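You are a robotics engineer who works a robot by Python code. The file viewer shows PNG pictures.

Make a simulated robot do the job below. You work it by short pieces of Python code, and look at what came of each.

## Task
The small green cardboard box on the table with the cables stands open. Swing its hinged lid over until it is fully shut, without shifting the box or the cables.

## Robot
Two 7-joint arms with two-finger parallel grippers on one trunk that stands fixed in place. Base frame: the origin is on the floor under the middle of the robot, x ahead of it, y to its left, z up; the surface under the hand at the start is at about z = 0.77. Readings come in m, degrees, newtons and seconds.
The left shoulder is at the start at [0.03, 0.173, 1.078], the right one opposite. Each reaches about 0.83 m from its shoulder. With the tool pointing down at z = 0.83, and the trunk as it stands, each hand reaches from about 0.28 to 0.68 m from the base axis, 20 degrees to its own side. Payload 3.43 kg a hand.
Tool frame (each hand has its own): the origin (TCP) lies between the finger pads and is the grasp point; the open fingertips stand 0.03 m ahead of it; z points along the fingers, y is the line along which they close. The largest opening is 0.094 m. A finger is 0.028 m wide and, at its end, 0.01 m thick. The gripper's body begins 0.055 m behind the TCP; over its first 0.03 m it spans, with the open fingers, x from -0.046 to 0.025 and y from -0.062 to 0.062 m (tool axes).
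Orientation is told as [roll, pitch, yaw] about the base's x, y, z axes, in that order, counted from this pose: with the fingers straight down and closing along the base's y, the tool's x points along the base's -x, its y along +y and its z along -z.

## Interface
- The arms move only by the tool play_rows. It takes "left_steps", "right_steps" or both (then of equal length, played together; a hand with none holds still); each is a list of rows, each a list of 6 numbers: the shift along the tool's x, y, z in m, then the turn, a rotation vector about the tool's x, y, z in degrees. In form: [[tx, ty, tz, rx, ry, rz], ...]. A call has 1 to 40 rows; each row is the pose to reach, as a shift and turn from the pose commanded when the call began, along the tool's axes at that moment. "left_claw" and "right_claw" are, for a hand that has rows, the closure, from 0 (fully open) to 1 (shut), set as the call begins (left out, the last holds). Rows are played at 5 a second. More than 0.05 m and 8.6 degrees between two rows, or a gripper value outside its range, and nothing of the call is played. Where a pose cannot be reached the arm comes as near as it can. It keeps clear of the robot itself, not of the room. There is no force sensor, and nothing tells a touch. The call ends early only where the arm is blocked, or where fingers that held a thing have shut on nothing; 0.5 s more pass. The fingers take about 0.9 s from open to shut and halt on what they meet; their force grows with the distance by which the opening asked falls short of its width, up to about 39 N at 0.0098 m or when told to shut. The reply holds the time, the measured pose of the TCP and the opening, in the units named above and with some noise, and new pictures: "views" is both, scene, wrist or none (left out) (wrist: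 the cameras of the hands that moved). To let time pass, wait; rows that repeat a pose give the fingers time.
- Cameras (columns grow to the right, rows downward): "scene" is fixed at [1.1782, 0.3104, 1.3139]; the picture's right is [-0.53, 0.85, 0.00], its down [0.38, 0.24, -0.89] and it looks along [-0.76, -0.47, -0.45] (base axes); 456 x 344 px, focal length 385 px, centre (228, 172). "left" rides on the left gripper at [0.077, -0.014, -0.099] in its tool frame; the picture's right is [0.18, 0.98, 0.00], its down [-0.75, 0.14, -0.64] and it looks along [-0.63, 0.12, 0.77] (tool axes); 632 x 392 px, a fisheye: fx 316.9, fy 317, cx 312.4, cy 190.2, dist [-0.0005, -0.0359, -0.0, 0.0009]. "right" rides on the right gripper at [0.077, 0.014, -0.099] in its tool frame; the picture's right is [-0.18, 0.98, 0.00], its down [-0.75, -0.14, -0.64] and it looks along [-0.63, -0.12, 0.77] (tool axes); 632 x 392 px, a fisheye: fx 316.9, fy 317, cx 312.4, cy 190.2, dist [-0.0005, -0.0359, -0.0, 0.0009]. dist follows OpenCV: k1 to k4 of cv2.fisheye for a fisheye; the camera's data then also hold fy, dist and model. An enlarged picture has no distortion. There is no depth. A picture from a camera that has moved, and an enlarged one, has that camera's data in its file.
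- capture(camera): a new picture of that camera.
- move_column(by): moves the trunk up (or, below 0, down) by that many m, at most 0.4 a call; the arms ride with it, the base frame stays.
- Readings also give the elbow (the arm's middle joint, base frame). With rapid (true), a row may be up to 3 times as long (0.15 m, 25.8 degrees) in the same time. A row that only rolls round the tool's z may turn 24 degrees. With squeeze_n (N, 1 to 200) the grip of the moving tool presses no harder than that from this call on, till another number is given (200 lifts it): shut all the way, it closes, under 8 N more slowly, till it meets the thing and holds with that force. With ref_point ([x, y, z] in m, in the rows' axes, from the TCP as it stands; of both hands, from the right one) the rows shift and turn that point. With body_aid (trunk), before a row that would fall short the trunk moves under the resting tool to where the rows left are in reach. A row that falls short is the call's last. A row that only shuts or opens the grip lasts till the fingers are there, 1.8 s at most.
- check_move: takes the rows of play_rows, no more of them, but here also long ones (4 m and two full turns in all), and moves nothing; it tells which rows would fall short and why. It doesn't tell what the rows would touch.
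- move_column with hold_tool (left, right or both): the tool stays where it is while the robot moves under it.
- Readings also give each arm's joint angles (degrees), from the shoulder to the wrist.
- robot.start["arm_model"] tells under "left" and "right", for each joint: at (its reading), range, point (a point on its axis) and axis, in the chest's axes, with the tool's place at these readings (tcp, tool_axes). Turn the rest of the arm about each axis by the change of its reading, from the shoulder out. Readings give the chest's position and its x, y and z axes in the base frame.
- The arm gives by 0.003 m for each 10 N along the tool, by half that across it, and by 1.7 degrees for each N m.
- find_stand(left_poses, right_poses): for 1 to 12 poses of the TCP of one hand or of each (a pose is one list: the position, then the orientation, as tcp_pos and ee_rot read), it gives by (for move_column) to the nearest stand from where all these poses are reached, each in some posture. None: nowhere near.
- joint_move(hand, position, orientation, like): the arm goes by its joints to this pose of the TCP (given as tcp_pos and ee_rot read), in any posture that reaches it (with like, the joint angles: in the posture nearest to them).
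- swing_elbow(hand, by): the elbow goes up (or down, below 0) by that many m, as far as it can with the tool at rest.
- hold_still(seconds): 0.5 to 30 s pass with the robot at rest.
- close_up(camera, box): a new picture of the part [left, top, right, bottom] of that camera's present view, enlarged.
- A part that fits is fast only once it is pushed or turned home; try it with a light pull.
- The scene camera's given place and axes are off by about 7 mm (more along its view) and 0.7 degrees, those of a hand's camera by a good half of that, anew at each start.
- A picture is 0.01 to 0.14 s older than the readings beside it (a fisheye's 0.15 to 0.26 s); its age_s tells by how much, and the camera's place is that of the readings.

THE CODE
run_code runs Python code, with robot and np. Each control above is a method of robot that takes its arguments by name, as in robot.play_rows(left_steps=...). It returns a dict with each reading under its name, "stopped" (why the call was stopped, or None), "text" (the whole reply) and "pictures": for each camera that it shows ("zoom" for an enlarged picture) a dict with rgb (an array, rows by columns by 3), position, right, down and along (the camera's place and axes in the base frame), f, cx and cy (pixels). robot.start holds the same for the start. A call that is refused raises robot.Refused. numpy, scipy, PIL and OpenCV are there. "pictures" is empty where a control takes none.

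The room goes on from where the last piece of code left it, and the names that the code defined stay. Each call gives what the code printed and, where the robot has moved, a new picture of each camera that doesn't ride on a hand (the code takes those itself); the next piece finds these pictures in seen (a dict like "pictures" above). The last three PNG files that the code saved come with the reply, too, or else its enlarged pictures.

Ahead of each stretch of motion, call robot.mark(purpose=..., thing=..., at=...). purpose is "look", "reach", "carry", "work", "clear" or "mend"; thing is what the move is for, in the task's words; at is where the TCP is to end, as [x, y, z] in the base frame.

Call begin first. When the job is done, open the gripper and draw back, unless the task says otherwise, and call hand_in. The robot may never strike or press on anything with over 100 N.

Request:
begin()

```text
The code runs in /workdir/runs/start0.
time: 0.0
left_tcp_pos: [0.4002, 0.1547, 1.1181]
left_ee_rot: [-0.1, -0.1, 0.0]
left_finger_gap: 0.094
left_joint angles: [-14.3, 11.1, 1.1, 102.4, -20.4, 73.1, 22.5]
left_elbow: [0.1235, 0.2532, 1.3774]
right_tcp_pos: [0.4493, -0.2746, 1.2014]
right_ee_rot: [-0.1, 0.0, 0.0]
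right_finger_gap: 0.094
right_joint angles: [-7.6, 15.9, -6.9, 72.9, -18.2, 91.6, 0.5]
right_elbow: [0.1514, -0.262, 1.3636]
trunk travel left (down, up): [-0.195, 0.215]
chest position: [-0.0019, -0.001, 1.0784]
chest axes: [[1.0, -0.0004, 0.0], [0.0004, 1.0, 0.0], [0.0, 0.0, 1.0]]
at 0 s; pictures: scene
```

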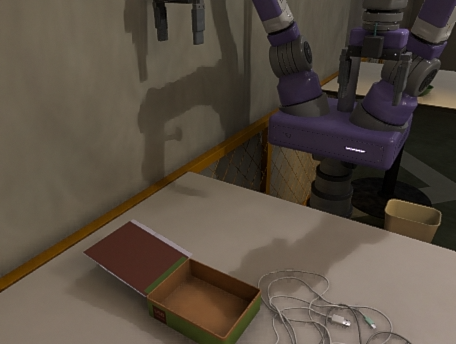

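```python
from PIL import Image
import cv2
print(robot.start.keys())
print(robot.start['arm_model'])
P={}
for c in ['scene','left','right']:
    r=robot.capture(camera=c)
    p=r['pictures'][c]; P[c]=p
    print(c,{k:v for k,v in p.items() if k!='rgb'})
    Image.fromarray(p['rgb']).resize((p['rgb'].shape[1]*2,p['rgb'].shape[0]*2),Image.LANCZOS).save(c+'0.png')
```

```text
dict_keys(['stopped', 'text', 'time', 'left_tcp_pos', 'left_ee_rot', 'left_finger_gap', 'left_joint angles', 'left_elbow', 'right_tcp_pos', 'right_ee_rot', 'right_finger_gap', 'right_joint angles', 'right_elbow', 'trunk travel left (down, up)', 'chest position', 'chest axes', 'pictures', 'arm_model'])
{'left': {'at': [-14.31, 11.12, 1.08, 102.4, -20.43, 73.08, 22.49], 'range': [[-129.0, 129.0], [-84.0, 118.0], [-147.0, 147.0], [2.0, 147.0], [-164.0, 164.0], [-115.0, 115.0], [-172.0, 172.0]], 'point': [[0.03, 0.1192, -0.1485], [0.03, 0.1734, 0.0], [0.0481, 0.2017, 0.0907], [0.1238, 0.2565, 0.2992], [0.2217, 0.2293, 0.3033], [0.4005, 0.1552, 0.2444], [0.4005, 0.1552, 0.1744]], 'axis': [[0.0, 0.3429, 0.9394], [0.2471, 0.9102, -0.3323], [-0.1869, -0.2917, -0.9381], [0.265, 0.9045, -0.3341], [-0.8838, 0.3664, 0.2911], [0.3829, 0.9238, -0.0001], [0.0001, 0.0, 1.0]], 'slides': [False, False, False, False, False, False, False], 'tcp': [0.4005, 0.1552, 0.0394], 'tool_axes': [[-1.0, 0.0004, 0.0001], [0.0004, 1.0, 0.0], [-0.0001, 0.0, -1.0]]}, 'right': {'at': [-7.58, 15.93, -6.9, 72.86, -18.16, 91.57, 0.5], 'range': [[-129.0, 129.0], [-84.0, 118.0], [-147.0, 147.0], [2.0, 147.0], [-164.0, 164.0], [-115.0, 115.0], [-172.0, 172.0]], 'point': [[0.03, -0.1192, -0.1485], [0.03, -0.1734, 0.0], [0.0563, -0.202, 0.0886], [0.1519, -0.2652, 0.2862], [0.2462, -0.2755, 0.3226], [0.4485, -0.2738, 0.3281], [0.4485, -0.2738, 0.2581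]], 'axis': [[0.0, 0.3429, -0.9394], [-0.132, 0.9312, 0.3399], [0.2721, -0.2957, 0.9157], [-0.0166, 0.95, 0.3117], [0.9996, 0.0084, 0.0275], [-0.0084, 1.0, 0.0001], [0.0001, 0.0002, -1.0]], 'slides': [False, False, False, False, False, False, False], 'tcp': [0.4485, -0.2738, 0.1231], 'tool_axes': [[-1.0, 0.0004, -0.0001], [0.0004, 1.0, 0.0002], [0.0001, 0.0002, -1.0]]}}
scene {'position': array([1.1782, 0.3104, 1.3139]), 'right': array([-0.5276,  0.8495,  0.    ]), 'down': array([ 0.3828,  0.2378, -0.8927]), 'along': array([-0.7583, -0.471 , -0.4507]), 'f': 384.6, 'cx': 228.0, 'cy': 172.0, 'age_s': 0.105}
left {'position': array([0.3228, 0.1411, 1.2169]), 'right': array([-1.832e-01,  9.830e-01, -5.000e-04]), 'down': array([0.754 , 0.1409, 0.6415]), 'along': array([ 0.6307,  0.1172, -0.7671]), 'f': 316.9, 'cx': 312.4, 'cy': 190.2, 'fy': 317.0, 'dist': array([-0.0005, -0.0359, -0.    ,  0.0009]), 'model': 'fisheye', 'age_s': 0.23}
right {'position': array([ 0.3716, -0.2606,  1.3009]), 'right': array([1.843e-01, 9.829e-01, 2.000e-04]), 'down': array([ 0.7524, -0.1412,  0.6434]), 'along': array([ 0.6324, -0.1185, -0.7656]), 'f': 316.9, 'cx': 312.4, 'cy': 190.2, 'fy': 317.0, 'dist': array([-0.0005, -0.0359, -0.    ,  0.0009]), 'model': 'fisheye', 'age_s': 0.207}
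at 0 s; pictures: scene0.png, left0.png, right0.png
```

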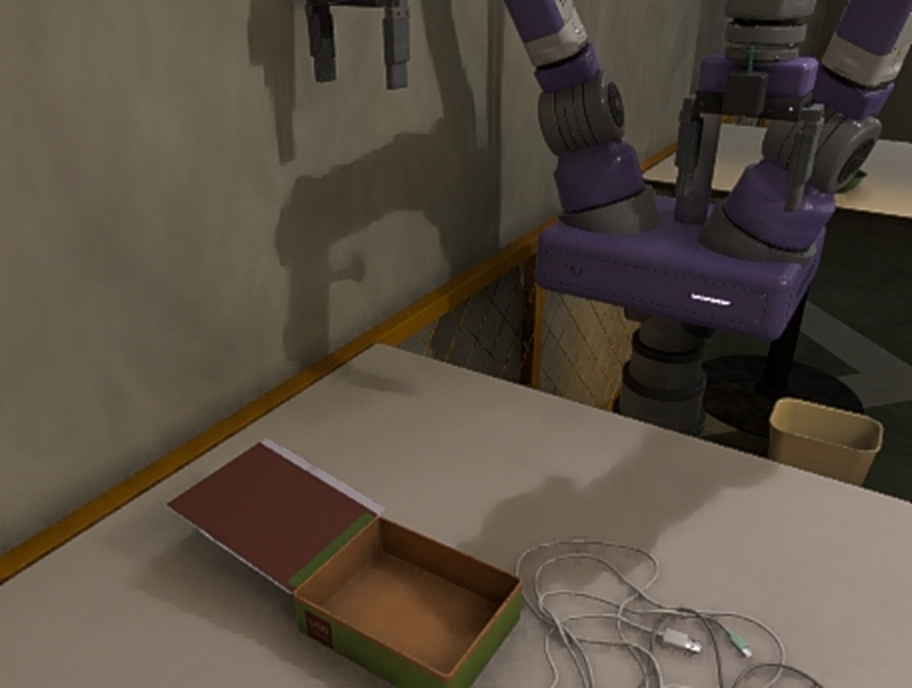

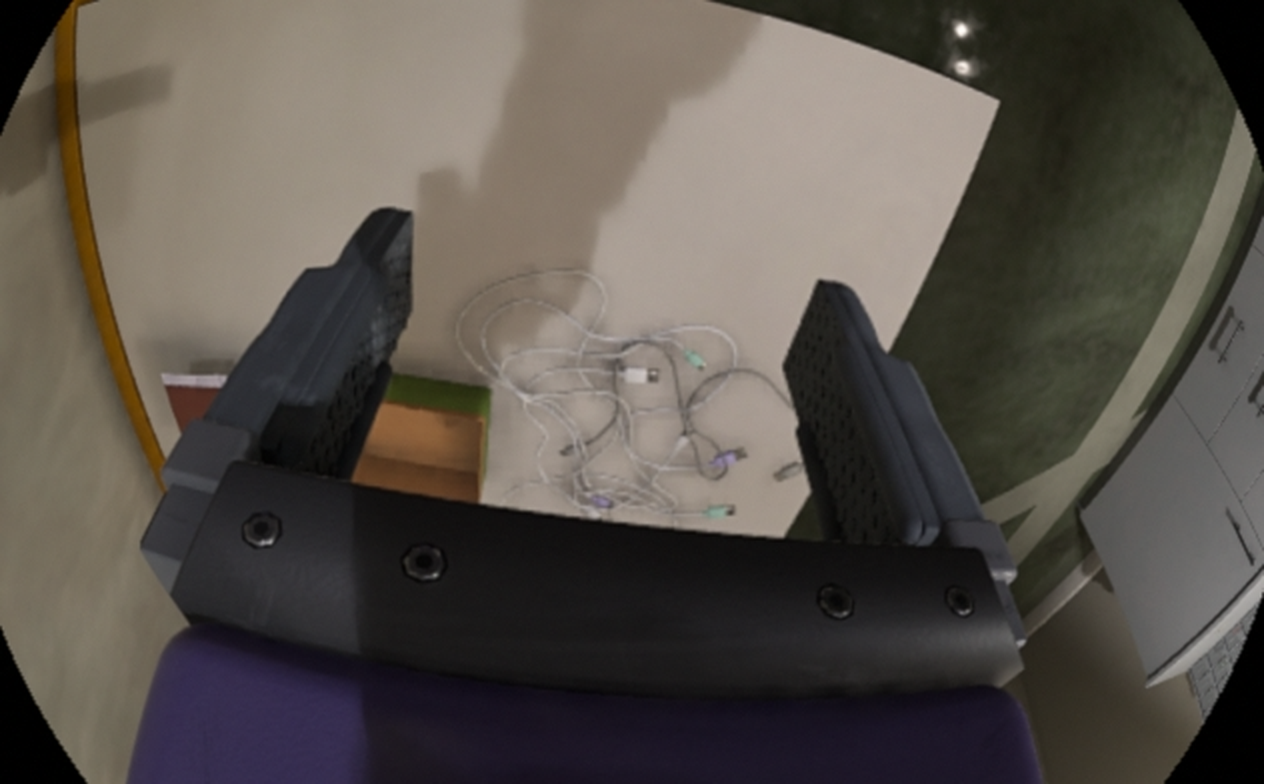

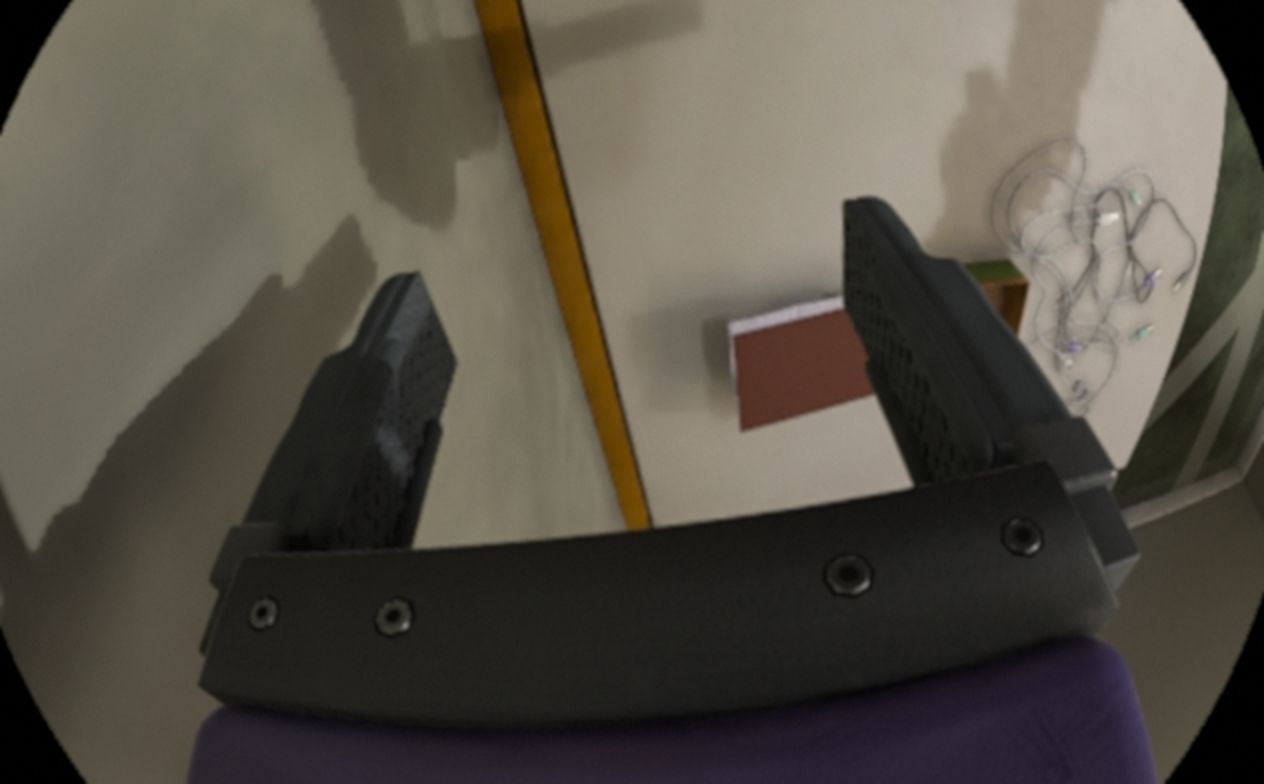

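```python
Z={}
for n,c,b in [('s1','scene',[70,205,210,310]),('s2','scene',[135,240,275,344]),('r1','right',[340,110,530,240])]:
    r=robot.close_up(camera=c,box=b); p=r['pictures']['zoom']; Z[n]=p
    print(n,p['rgb'].shape,{k:v for k,v in p.items() if k!='rgb'})
    Image.fromarray(p['rgb']).resize((p['rgb'].shape[1]*2,p['rgb'].shape[0]*2),Image.LANCZOS).save(n+'.png')
```

```text
s1 (344, 456, 3) {'position': array([1.1782, 0.3104, 1.3139]), 'right': array([-0.5276,  0.8495,  0.    ]), 'down': array([ 0.3828,  0.2378, -0.8927]), 'along': array([-0.7583, -0.471 , -0.4507]), 'f': 1252.8, 'cx': 514.6, 'cy': -106.5, 'age_s': 0.105}
s2 (344, 456, 3) {'position': array([1.1782, 0.3104, 1.3139]), 'right': array([-0.5276,  0.8495,  0.    ]), 'down': array([ 0.3828,  0.2378, -0.8927]), 'along': array([-0.7583, -0.471 , -0.4507]), 'f': 1252.8, 'cx': 302.9, 'cy': -216.2, 'age_s': 0.105}
r1 (632, 632, 3) {'position': array([ 0.3716, -0.2606,  1.3009]), 'right': array([1.843e-01, 9.829e-01, 2.000e-04]), 'down': array([ 0.7524, -0.1412,  0.6434]), 'along': array([ 0.6324, -0.1185, -0.7656]), 'f': 821.9, 'cx': -72.1, 'cy': 366.5, 'age_s': 0.207}
at 0 s; pictures: s1.png, s2.png, r1.png
```

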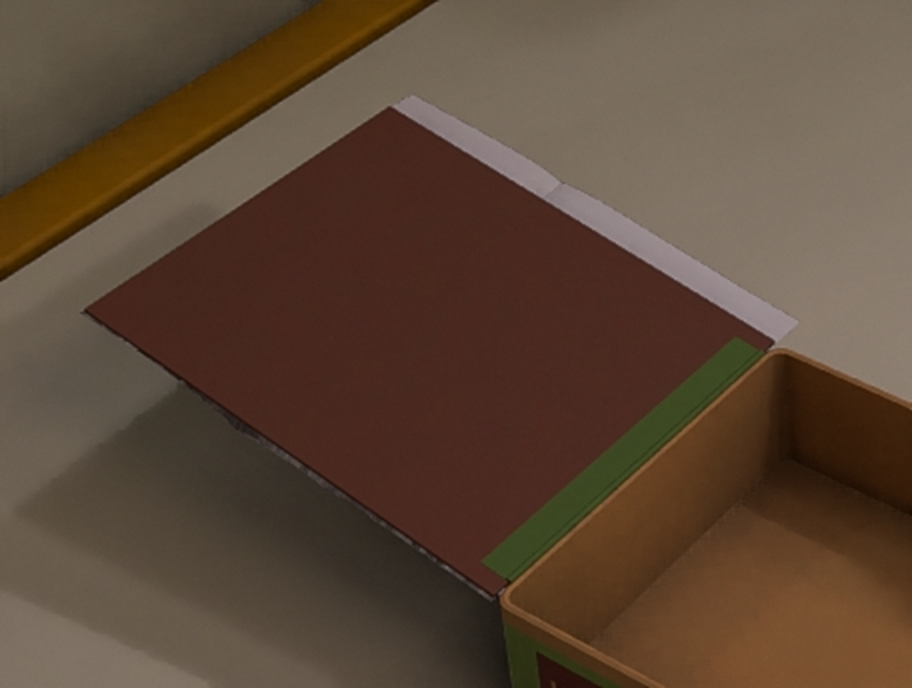

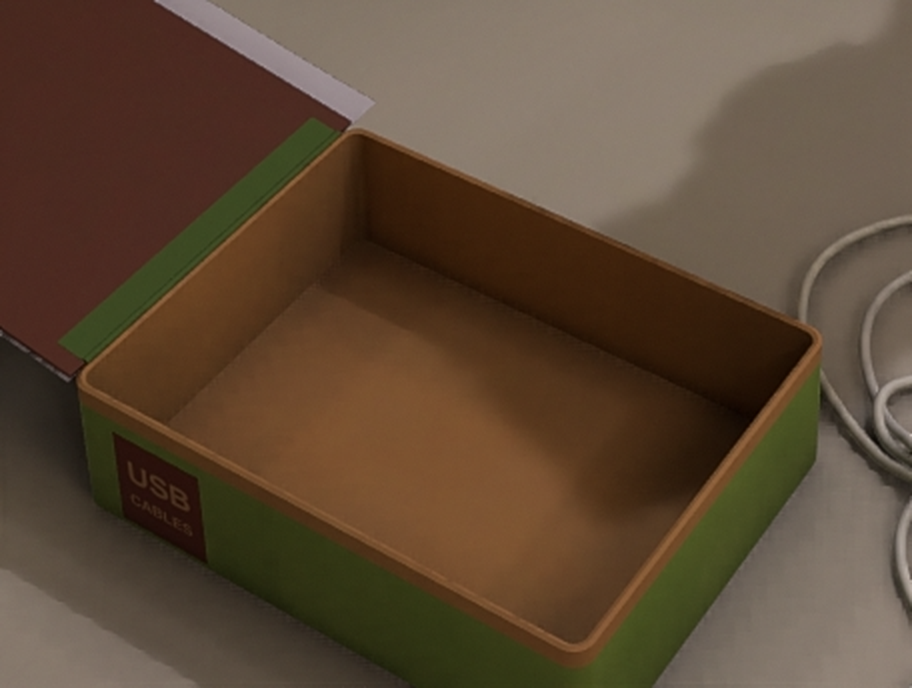

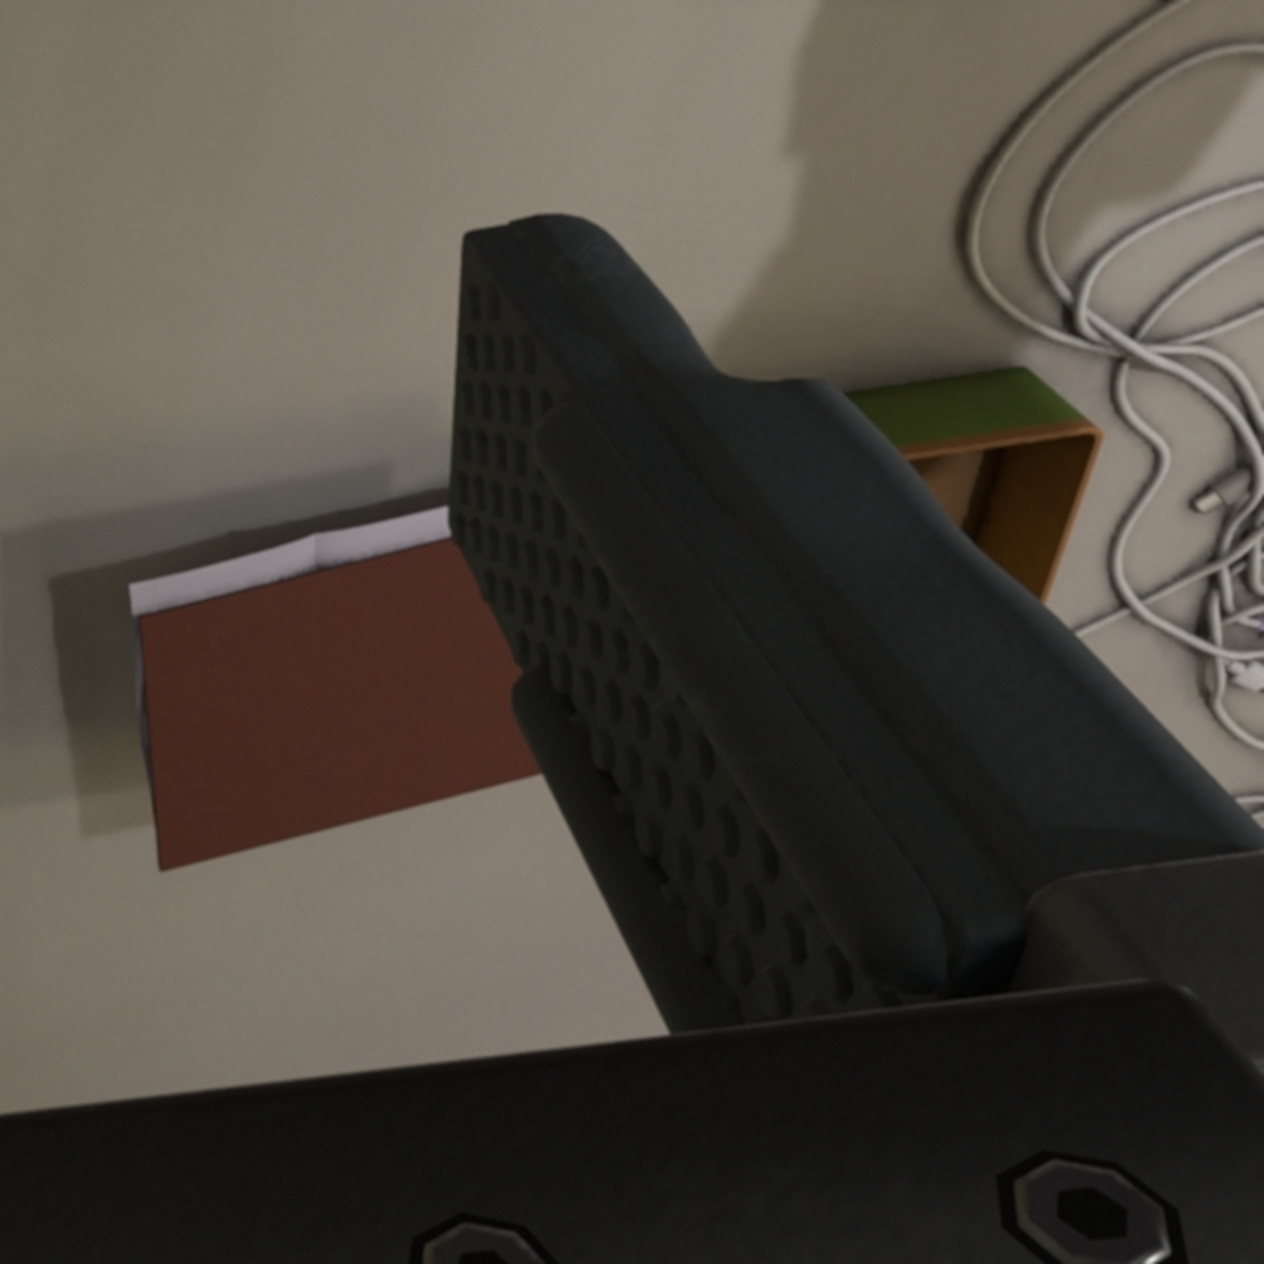

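```python
def zoom(n,c,b,sc=2):
    r=robot.close_up(camera=c,box=b); p=r['pictures']['zoom']; Z[n]=p
    print(n,p['rgb'].shape,{k:v for k,v in p.items() if k!='rgb'})
    Image.fromarray(p['rgb']).resize((p['rgb'].shape[1]*sc,p['rgb'].shape[0]*sc),Image.LANCZOS).save(n+'.png')
    return p
def ray(p,u,v):
    x=(u-p['cx'])/p['f']; y=(v-p['cy'])/p.get('fy',p['f'])
    if p.get('model')=='fisheye':
        td=np.hypot(x,y); t=td; k=p['dist']
        for i in range(30):
            t=td/(1+k[0]*t**2+k[1]*t**4+k[2]*t**6+k[3]*t**8)
        s=np.sin(t)/max(td,1e-9)
        d=p['right']*x*s+p['down']*y*s+p['along']*np.cos(t)
    else:
        d=p['right']*x+p['down']*y+p['along']
    return np.array(p['position']),d/np.linalg.norm(d)
def ray2(n,u,v,sc=2): return ray(Z[n],(u+.5)/sc-.5,(v+.5)/sc-.5)
def tri(*rs):
    A=np.zeros((3,3));b=np.zeros(3)
    for o,d in rs:
        M=np.eye(3)-np.outer(d,d);A+=M;b+=M@o
    x=np.linalg.solve(A,b)
    return x.round(4),[round(float(np.linalg.norm(np.cross(x-o,d))),4) for o,d in rs]
def onz(r,z):
    o,d=r; return (o+d*(z-o[2])/d[2]).round(4)
print('lid near robot corner',tri(ray2('s1',391,106),ray2('r1',139,616)))
print('lid far corner',tri(ray2('s1',84,311),ray2('r1',162,870)))
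print('white near corner',tri(ray2('s1',412,96),ray2('r1',130,584)))
print('white mid',tri(ray2('s1',563,183),ray2('r1',315,535)))
print('box corner near-left',tri(ray2('s2',822,336),ray2('r1',1102,429)))
zoom('l1','left',[70,160,260,270]);
zoom('s3','scene',[0,140,270,344]);
```

```text
lid near robot corner (array([ 0.7083, -0.227 ,  0.8529]), [0.0002, 0.0002])
lid far corner (array([ 0.831 , -0.2274,  0.8521]), [0.0001, 0.0001])
white near corner (array([ 0.6971, -0.2288,  0.8497]), [0.0001, 0.0001])
white mid (array([ 0.6965, -0.1655,  0.8385]), [0.0004, 0.0004])
box corner near-left (array([0.7132, 0.0909, 0.8237]), [0.0006, 0.0006])
l1 (632, 632, 3) {'position': array([0.3228, 0.1411, 1.2169]), 'right': array([-1.832e-01,  9.830e-01, -5.000e-04]), 'down': array([0.754 , 0.1409, 0.6415]), 'along': array([ 0.6307,  0.1172, -0.7671]), 'f': 745.3, 'cx': 756.4, 'cy': 236.9, 'age_s': 0.23}
s3 (344, 456, 3) {'position': array([1.1782, 0.3104, 1.3139]), 'right': array([-0.5276,  0.8495,  0.    ]), 'down': array([ 0.3828,  0.2378, -0.8927]), 'along': array([-0.7583, -0.471 , -0.4507]), 'f': 648.6, 'cx': 384.5, 'cy': 54.0, 'age_s': 0.105}
at 0 s; pictures: l1.png, s3.png
```

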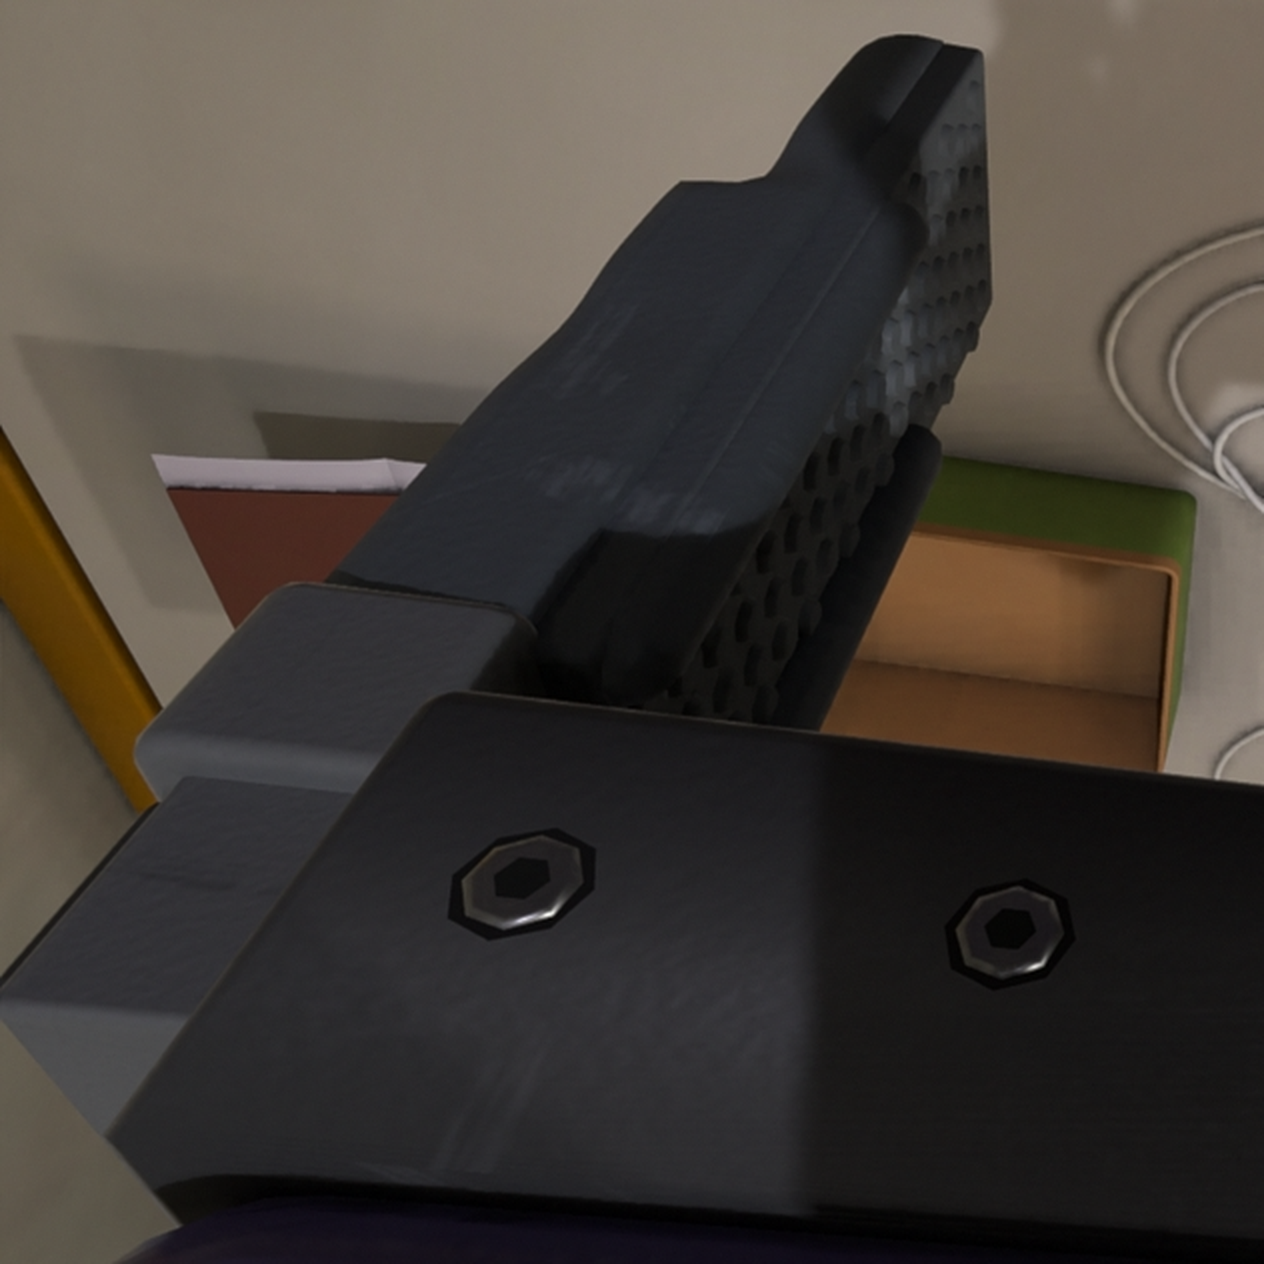

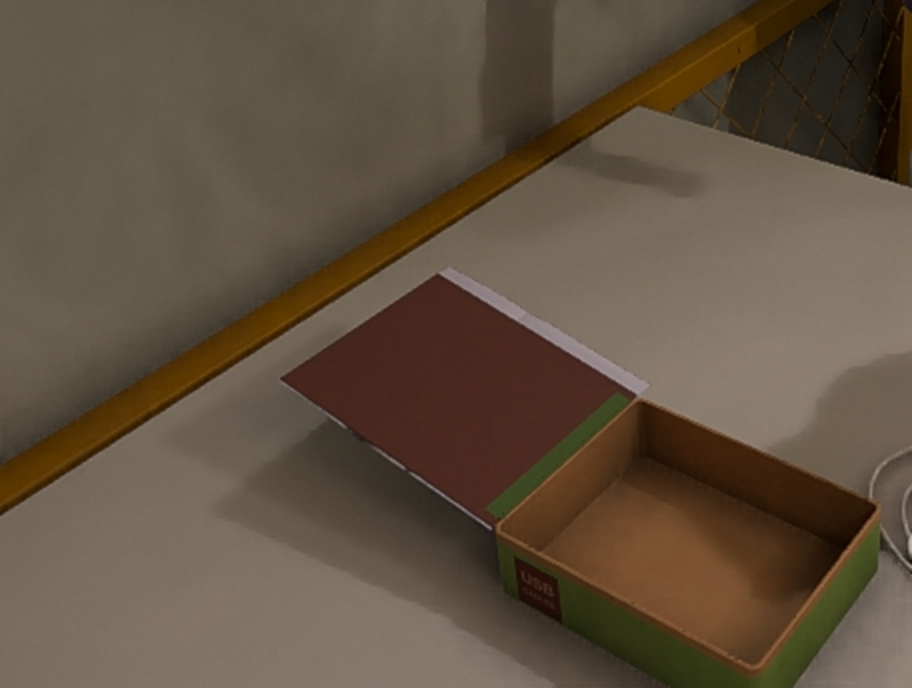

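```python
print('white near corner',tri(ray2('s1',412,96),ray2('r1',130,584),ray2('l1',152,454)))
print('white mid',tri(ray2('s1',563,183),ray2('r1',315,535),ray2('l1',387,458)))
print('lid corner',tri(ray2('s1',391,106),ray2('r1',139,616),ray2('l1',167,488)))
print('box corner near-left',tri(ray2('s2',818,333),ray2('r1',1100,428),ray2('l1',1178,568)))
print('box bottom near-left',tri(ray2('s2',816,462),ray2('r1',1024,367),ray2('l1',1194,494)))
for n,uv in [('hinge near',(357,127)),('hinge far',(78,378)),('front far',(578,657)),('front near',(822,335))]:
    print(n,onz(ray2('s2',*uv),0.823))
print('lid root near',onz(ray2('s1',774,343),0.824),'far',onz(ray2('s1',496,596),0.824),'white',onz(ray2('s1',798,322),0.822))
print('bottom far hinge',onz(ray2('s2',95,500),0.77))
for uv in [(638,106),(0,513),(911,186)]: print('table edge',onz(ray2('s3',*uv),0.77))
for uv in [(522,0),(655,525)]: print('table edge r',onz(ray(P['right'],uv[0]/2,uv[1]/2),0.77))
zoom('s4','scene',[78,240,158,300]);
zoom('s5','scene',[120,210,200,270]);
zoom('r2','right',[350,145,430,225]);
```

```text
white near corner (array([ 0.6966, -0.2292,  0.8496]), [0.0003, 0.0006, 0.0007])
white mid (array([ 0.696 , -0.1658,  0.8382]), [0.0003, 0.0008, 0.0006])
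lid corner (array([ 0.7079, -0.2272,  0.8527]), [0.0002, 0.0006, 0.0005])
box corner near-left (array([0.7125, 0.0897, 0.8236]), [0.0009, 0.0009, 0.0003])
box bottom near-left (array([0.7144, 0.0899, 0.7789]), [0.0012, 0.0009, 0.0018])
hinge near [ 0.7095 -0.0692  0.823 ]
hinge far [ 0.8307 -0.0703  0.823 ]
front far [0.8352 0.0896 0.823 ]
front near [0.7126 0.09   0.823 ]
lid root near [ 0.7102 -0.071   0.824 ] far [ 0.8318 -0.071   0.824 ] white [ 0.6965 -0.0723  0.822 ]
bottom far hinge [ 0.825  -0.0759  0.77  ]
table edge [ 0.3235 -0.3651  0.77  ]
table edge [ 0.935  -0.3616  0.77  ]
table edge [ 0.3225 -0.0825  0.77  ]
table edge r [ 0.4038 -0.3504  0.77  ]
table edge r [ 1.0749 -0.3499  0.77  ]
s4 (344, 456, 3) {'position': array([1.1782, 0.3104, 1.3139]), 'right': array([-0.5276,  0.8495,  0.    ]), 'down': array([ 0.3828,  0.2378, -0.8927]), 'along': array([-0.7583, -0.471 , -0.4507]), 'f': 2192.3, 'cx': 855.0, 'cy': -386.6, 'age_s': 0.105}
s5 (344, 456, 3) {'position': array([1.1782, 0.3104, 1.3139]), 'right': array([-0.5276,  0.8495,  0.    ]), 'down': array([ 0.3828,  0.2378, -0.8927]), 'along': array([-0.7583, -0.471 , -0.4507]), 'f': 2192.3, 'cx': 615.6, 'cy': -215.6, 'age_s': 0.105}
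r2 (632, 632, 3) {'position': array([ 0.3716, -0.2606,  1.3009]), 'right': array([1.843e-01, 9.829e-01, 2.000e-04]), 'down': array([ 0.7524, -0.1412,  0.6434]), 'along': array([ 0.6324, -0.1185, -0.7656]), 'f': 2315.2, 'cx': -276.3, 'cy': 356.2, 'age_s': 0.207}
at 0 s; pictures: s4.png, s5.png, r2.png
```

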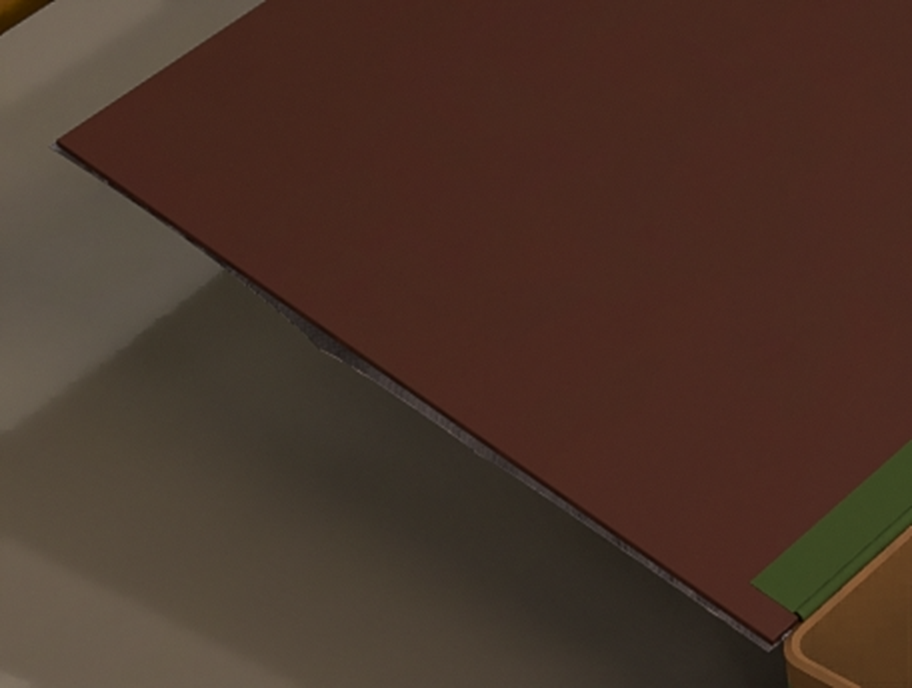

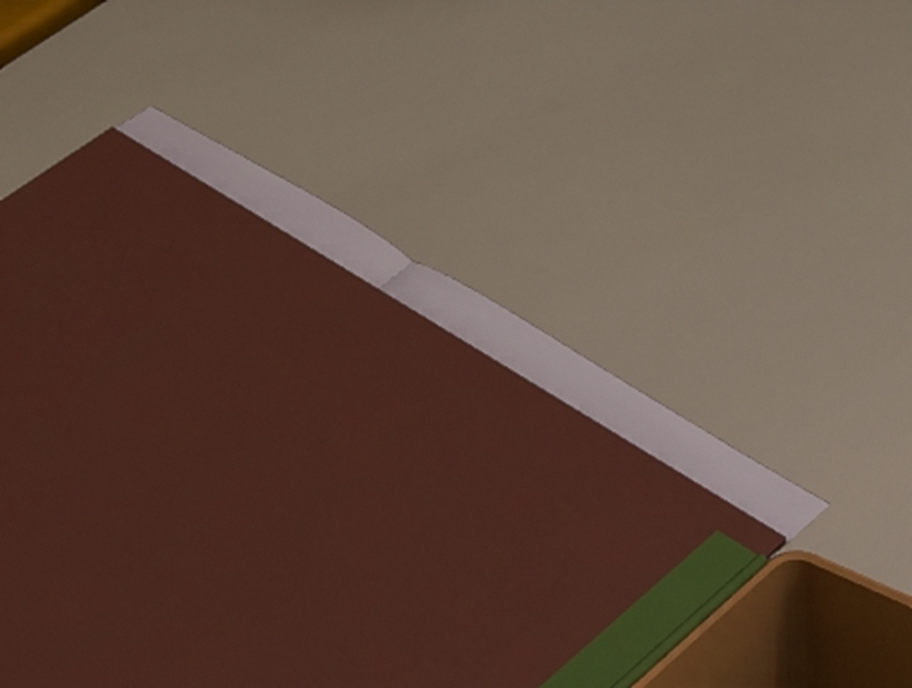

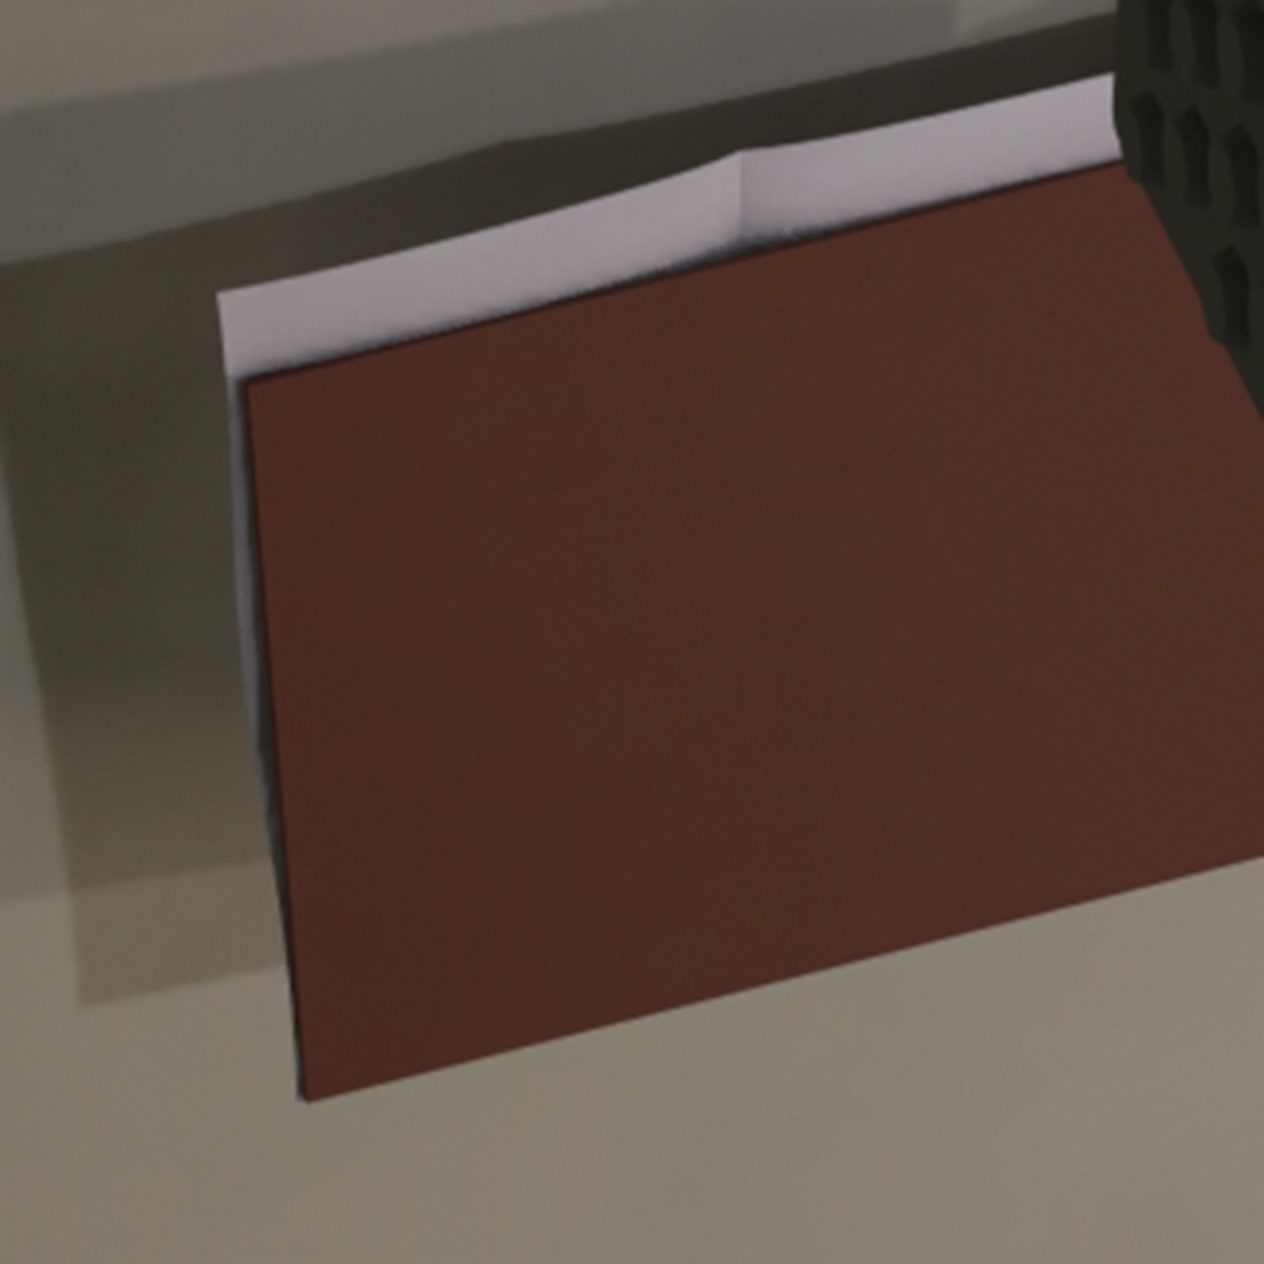

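```python
from scipy.spatial.transform import Rotation as Ro, Slerp
R0=np.diag([-1.,1,-1])
def Rof(e): return Ro.from_euler('xyz',e,degrees=True).as_matrix()@R0
def eul(R): return Ro.from_matrix(R@R0.T).as_euler('xyz',degrees=True)
def rows(p0,Rr,poses):
    return [list(map(float,np.r_[Rr.T@(p-p0),Ro.from_matrix(Rr.T@R).as_rotvec(degrees=True)])) for p,R in poses]
ax=np.array([1,-0.012,0]);ax/=np.linalg.norm(ax); ez=np.array([0,0,1.]); ey=np.cross(ez,ax)
H=np.array([0.710,-0.0705,0.824])   # hinge, near end of the brown lid
def un(th):
    t=np.radians(th); return ey*np.cos(t)+ez*np.sin(t), -ey*np.sin(t)+ez*np.cos(t)
def fork(th,r=0.135,dx=-0.010,dn=0.0,phi=20):
    u,n=un(th); f=np.radians(phi)
    z=ax*np.cos(f)-ez*np.sin(f); y=-n+z*(n@z); y/=np.linalg.norm(y); x=np.cross(y,z)
    return H+ax*dx+u*r+n*dn+ez*0.0055, np.c_[x,y,z]
pc=np.array(robot.start['right_tcp_pos']); Rc=Rof(robot.start['right_ee_rot'])
pre=fork(169.5,dx=-0.075,dn=0.002)
print(pre[0],eul(pre[1]))
def approach(p0,Ra,p1,Rb,c1,c2,N):
    sl=Slerp([0,1],Ro.from_matrix([Ra,Rb])); out=[]
    for i in range(1,N+1):
        t=i/N; s=0.5*(3*t*t-2*t**3)+0.5*t
        p=(1-s)**3*p0+3*(1-s)**2*s*c1+3*(1-s)*s*s*c2+s**3*p1
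        out.append((p,sl(s).as_matrix()))
    return out
A=approach(pc,Rc,pre[0],pre[1],pc+np.array([0.06,0.03,-0.11]),pre[0]+np.array([-0.06,0,0.07]),20)
print(robot.check_move(right_steps=rows(pc,Rc,A))['text'])
B=[fork(t) for t in np.linspace(169.5,8,19)]
print(robot.check_move(right_steps=rows(pc,Rc,A+B))['text'])
print(robot.find_stand(right_poses=[list(map(float,np.r_[p,eul(R)])) for p,R in B[::3]])['text'])
# own model of the arm, to foresee the elbow
am=robot.start['arm_model']['right']; ch=np.array(robot.start['chest position'])
def fk(q):
    T=np.eye(4); pts=[]
    for i in range(7):
        a=np.array(am['axis'][i]);a=a/np.linalg.norm(a);p=np.array(am['point'][i])
        pts.append(T[:3,:3]@p+T[:3,3]+ch)
        R=Ro.from_rotvec(a*np.radians(q[i]-am['at'][i])).as_matrix()
        M=np.eye(4);M[:3,:3]=R;M[:3,3]=p-R@p;T=T@M
    return T[:3,:3]@np.array(am['tcp'])+T[:3,3]+ch, T[:3,:3]@np.array(am['tool_axes']).T, pts
def ik(q,p,R):
    q=np.array(q,float)
    def e(q):
        a,b,_=fk(q); return np.r_[p-a,0.2*Ro.from_matrix(R@b.T).as_rotvec()]
    for it in range(30):
        e0=e(q)
        if np.linalg.norm(e0)<1e-5: break
        J=np.array([(e0-e(q+np.eye(7)[i]*0.01))/0.01 for i in range(7)]).T
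        q+=J.T@np.linalg.solve(J@J.T+1e-8*np.eye(6),e0)
    return q
q=am['at']
for i,(p,R) in enumerate(A+B):
    q=ik(q,p,R)
    if i%2==1: print(i,p.round(3),q.round(0),fk(q)[2][3].round(3))
```

```text
[ 0.63340827 -0.20269437  0.85213529] [ 69.64604676 -10.4767185  -86.82831041]
every row is in reach
every row is in reach
by: -0.1
1 [ 0.461 -0.269  1.18 ] [ -6.  16.  -7.  77. -15.  83.   4.] [ 0.148 -0.269  1.364]
3 [ 0.477 -0.26   1.148] [ -5.  15.  -8.  84. -12.  71.   9.] [ 0.144 -0.273  1.365]
5 [ 0.496 -0.25   1.107] [-3. 15. -8. 93. -8. 55. 14.] [ 0.145 -0.277  1.363]
7 [ 0.518 -0.239  1.061] [ -1.  17.  -8. 101.  -2.  36.  16.] [ 0.155 -0.28   1.357]
9 [ 0.541 -0.227  1.012] [  5.  21.  -4. 108.   8.  16.  14.] [ 0.178 -0.288  1.343]
11 [ 0.564 -0.218  0.965] [ 20.  29.  13. 112.  16.  -5.   9.] [ 0.207 -0.32   1.306]
13 [ 0.586 -0.21   0.923] [ 32.  41.  26. 113.  12. -23.  13.] [ 0.237 -0.354  1.25 ]
15 [ 0.606 -0.205  0.89 ] [ 36.  52.  31. 110.   5. -37.  18.] [ 0.26  -0.369  1.193]
17 [ 0.622 -0.203  0.867] [ 37.  61.  33. 107.   1. -46.  22.] [ 0.276 -0.372  1.147]
19 [ 0.633 -0.203  0.852] [ 37.  67.  34. 103.  -3. -52.  25.] [ 0.285 -0.369  1.114]
21 [ 0.698 -0.198  0.875] [ 28.  67.  30.  88.   3. -42.  17.] [ 0.309 -0.33   1.126]
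23 [ 0.699 -0.178  0.912] [ 20.  60.  23.  90.   9. -41.   4.] [ 0.312 -0.302  1.171]
25 [ 0.699 -0.147  0.941] [ 10.  56.  16.  91.  15. -41. -10.] [ 0.313 -0.265  1.205]
27 [ 0.7   -0.109  0.959] [  0.  55.   8.  91.  22. -40. -25.] [ 0.313 -0.224  1.225]
29 [ 0.7   -0.067  0.964] [ -9.  57.   2.  89.  28. -40. -40.] [ 0.314 -0.18   1.232]
31 [ 0.701 -0.026  0.957] [-18.  61.  -5.  85.  33. -39. -54.] [ 0.314 -0.135  1.227]
33 [0.701 0.011 0.937] [-25.  67. -11.  80.  38. -38. -69.] [ 0.313 -0.091  1.209]
35 [0.701 0.04  0.907] [-30.  74. -17.  74.  43. -36. -83.] [ 0.311 -0.052  1.181]
37 [0.702 0.059 0.869] [-33.  83. -23.  68.  46. -35. -97.] [ 0.307 -0.022  1.144]
at 0 s; pictures: scene
```

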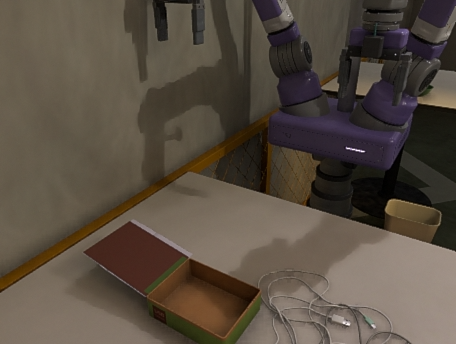

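```python
def proj(p,X):
    d=X-p['position']; x=d@p['right'];y=d@p['down'];z=d@p['along']
    if p.get('model')=='fisheye':
        r=np.hypot(x,y); t=np.arctan2(r,z);k=p['dist']; td=t*(1+k[0]*t**2+k[1]*t**4+k[2]*t**6+k[3]*t**8)
        return p['cx']+p['f']*td*x/r, p['cy']+p['fy']*td*y/r
    return p['cx']+p['f']*x/z,p['cy']+p['f']*y/z
xs,zs=np.meshgrid(np.linspace(1.0,-0.2,360),np.linspace(1.3,0.4,270))
out=[]
for y in [-0.42,-0.48,-0.54,-0.60]:
    X=np.stack([xs,np.full_like(xs,y),zs],-1); col=[]
    for c in ['scene','right','left']:
        u,v=proj(P[c],X); im=cv2.remap(P[c]['rgb'],u.astype('f4'),v.astype('f4'),cv2.INTER_LINEAR)
        im=np.clip(im*(2.0 if c=='scene' else 1.5),0,255).astype('u1')
        cv2.putText(im,f'{c} {y}',(5,15),0,0.5,(255,0,0)); col.append(im)
    out.append(np.vstack(col))
Image.fromarray(np.hstack(out)).save('sweep.png')
zoom('s6','scene',[170,40,400,214]);
```

```text
s6 (344, 456, 3) {'position': array([1.1782, 0.3104, 1.3139]), 'right': array([-0.5276,  0.8495,  0.    ]), 'down': array([ 0.3828,  0.2378, -0.8927]), 'along': array([-0.7583, -0.471 , -0.4507]), 'f': 760.4, 'cx': 115.3, 'cy': 261.0, 'age_s': 0.105}
at 0 s; pictures: sweep.png, s6.png
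```

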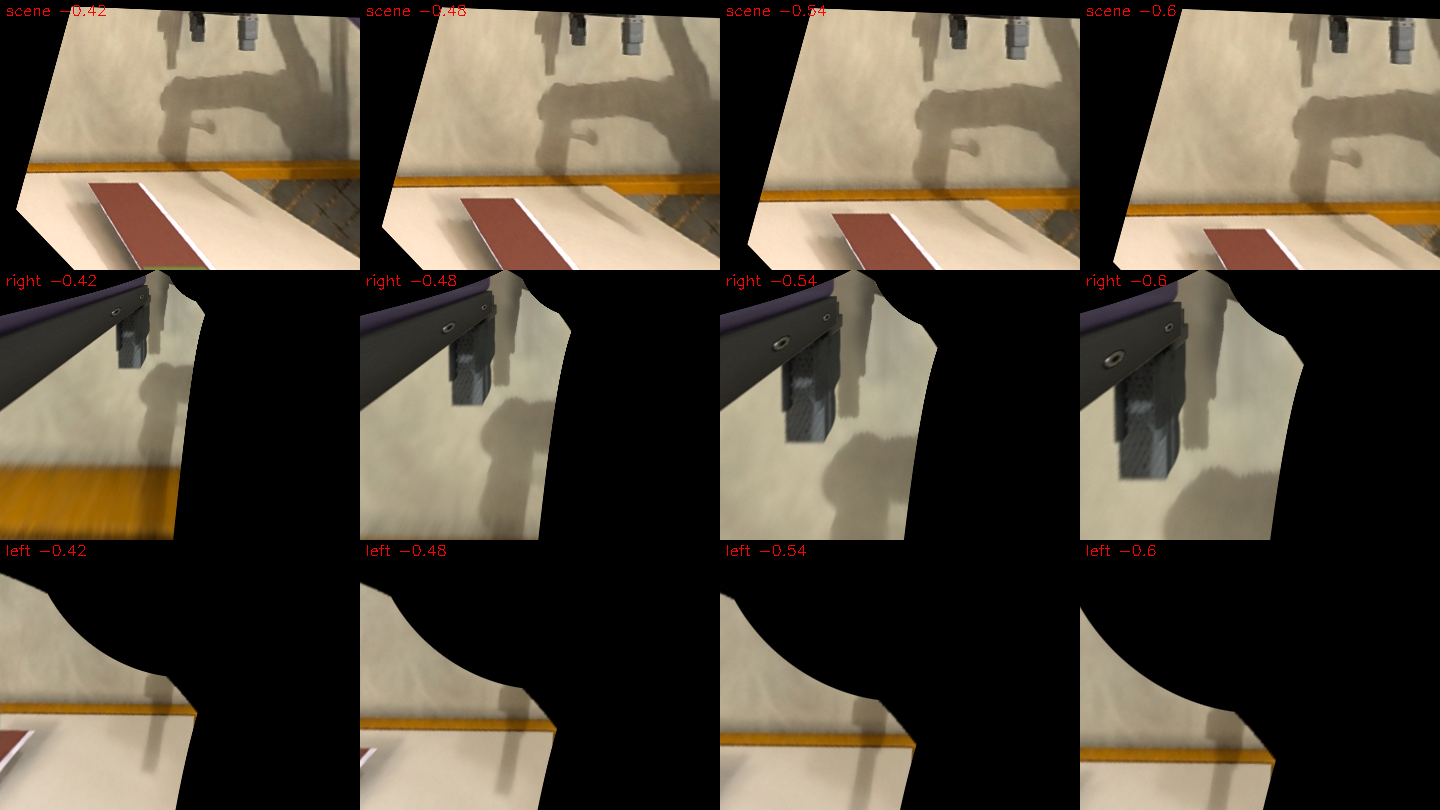

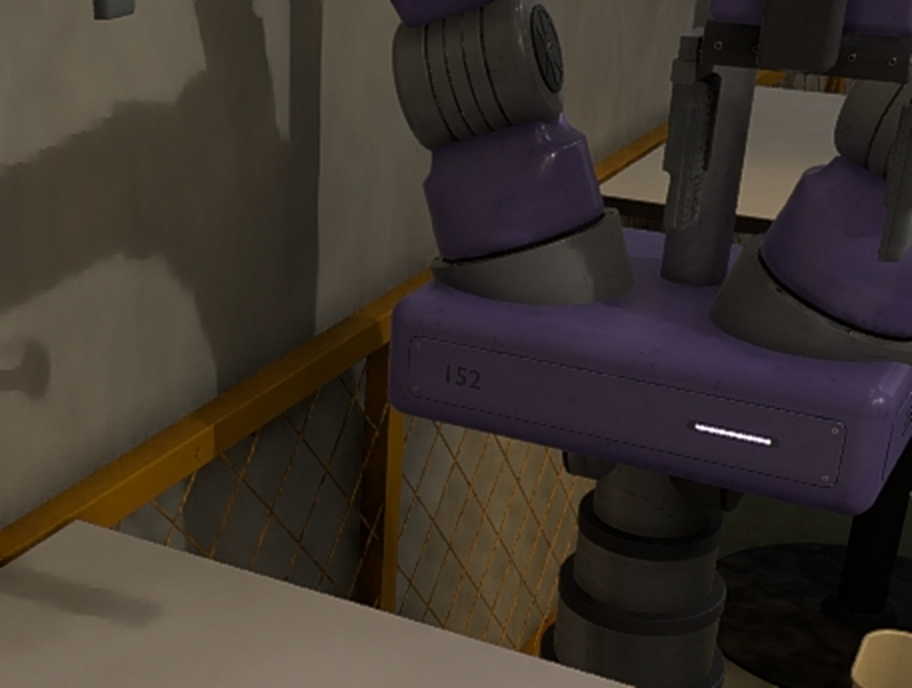

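```python
from scipy.optimize import least_squares
def ik_el(q,p,R,ely):
    def e(q):
        a,b,pts=fk(q); return np.r_[p-a,0.2*Ro.from_matrix(R@b.T).as_rotvec(),0.2*(pts[3][1]-ely)]
    return least_squares(e,np.array(q,float),xtol=1e-12,ftol=1e-12,gtol=1e-14).x
q0=np.array(am['at'])
for ely in [-0.22,-0.25]:
    qg=ik_el([0,55,5,103,10,-60,40],*pre,ely); print(ely,qg.round(1))
for s in np.linspace(0,1,9):
    a,b,pts=fk(q0+(qg-q0)*s); print(a.round(3),'z',b[:,2].round(2),'elbow',pts[3].round(3),'wrist',pts[5].round(3),'cam',(a+b@[0.077,0.014,-0.099]).round(3))
q=qg
for i,(p,R) in enumerate([fork(169.5,dx=-0.04)]+B):
    q=ik(q,p,R)
    if i%2==1: print(i,p.round(3),q.round(0),fk(q)[2][3].round(3))
```

```text
-0.22 [ -1.5  60.6 -15.4 103.   -3.4 -54.4  72.8]
-0.25 [  5.4  59.5  -6.7 103.   -3.5 -54.   64.8]
[ 0.447 -0.275  1.202] z [ 0.  0. -1.] elbow [ 0.15  -0.266  1.365] wrist [ 0.447 -0.275  1.406] cam [ 0.37  -0.261  1.3  ]
[ 0.509 -0.257  1.144] z [ 0.16  0.03 -0.99] elbow [ 0.178 -0.262  1.352] wrist [ 0.478 -0.263  1.346] cam [ 0.42  -0.237  1.231]
[ 0.562 -0.239  1.088] z [ 0.3   0.07 -0.95] elbow [ 0.205 -0.259  1.337] wrist [ 0.499 -0.252  1.283] cam [ 0.464 -0.212  1.163]
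[ 0.603 -0.222  1.036] z [ 0.45  0.1  -0.89] elbow [ 0.23  -0.256  1.319] wrist [ 0.512 -0.242  1.218] cam [ 0.5   -0.187  1.099]
[ 0.633 -0.209  0.988] z [ 0.58  0.12 -0.81] elbow [ 0.253 -0.254  1.298] wrist [ 0.515 -0.233  1.153] cam [ 0.527 -0.165  1.041]
[ 0.651 -0.2    0.945] z [ 0.7   0.12 -0.71] elbow [ 0.274 -0.253  1.275] wrist [ 0.508 -0.225  1.09 ] cam [ 0.546 -0.147  0.99 ]
[ 0.657 -0.196  0.907] z [ 0.8   0.1  -0.59] elbow [ 0.293 -0.252  1.249] wrist [ 0.494 -0.217  1.029] cam [ 0.555 -0.134  0.947]
[ 0.651 -0.197  0.876] z [ 0.88  0.06 -0.47] elbow [ 0.309 -0.251  1.222] wrist [ 0.471 -0.209  0.973] cam [ 0.553 -0.126  0.912]
[ 0.633 -0.203  0.852] z [ 0.94 -0.01 -0.34] elbow [ 0.322 -0.25   1.193] wrist [ 0.441 -0.2    0.922] cam [ 0.541 -0.123  0.885]
1 [ 0.698 -0.203  0.854] [  5.  65.  -6.  86.  -3. -42.  65.] [ 0.334 -0.239  1.167]
3 [ 0.699 -0.189  0.894] [ -4.  61. -14.  89.   0. -40.  52.] [ 0.326 -0.208  1.202]
5 [ 0.699 -0.163  0.927] [-14.  59. -22.  91.   4. -37.  38.] [ 0.316 -0.17   1.228]
7 [ 0.699 -0.129  0.951] [-24.  60. -31.  91.   8. -34.  26.] [ 0.304 -0.126  1.242]
9 [ 0.7   -0.089  0.963] [-34.  64. -39.  90.  13. -30.  14.] [ 0.291 -0.076  1.241]
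11 [ 0.7   -0.046  0.962] [-42.  70. -47.  87.  17. -26.   5.] [ 0.277 -0.026  1.224]
13 [ 0.701 -0.007  0.949] [-48.  79. -54.  83.  20. -22.  -4.] [0.264 0.019 1.19 ]
15 [0.701 0.027 0.923] [-52.  90. -62.  77.  22. -17. -10.] [0.251 0.052 1.144]
17 [0.701 0.051 0.889] [-54. 101. -69.  71.  22. -12. -16.] [0.24  0.071 1.09 ]
19 [0.702 0.063 0.848] [-53. 111. -77.  65.  21.  -9. -22.] [0.234 0.073 1.037]
at 0 s; pictures: none, as the robot has not moved
```

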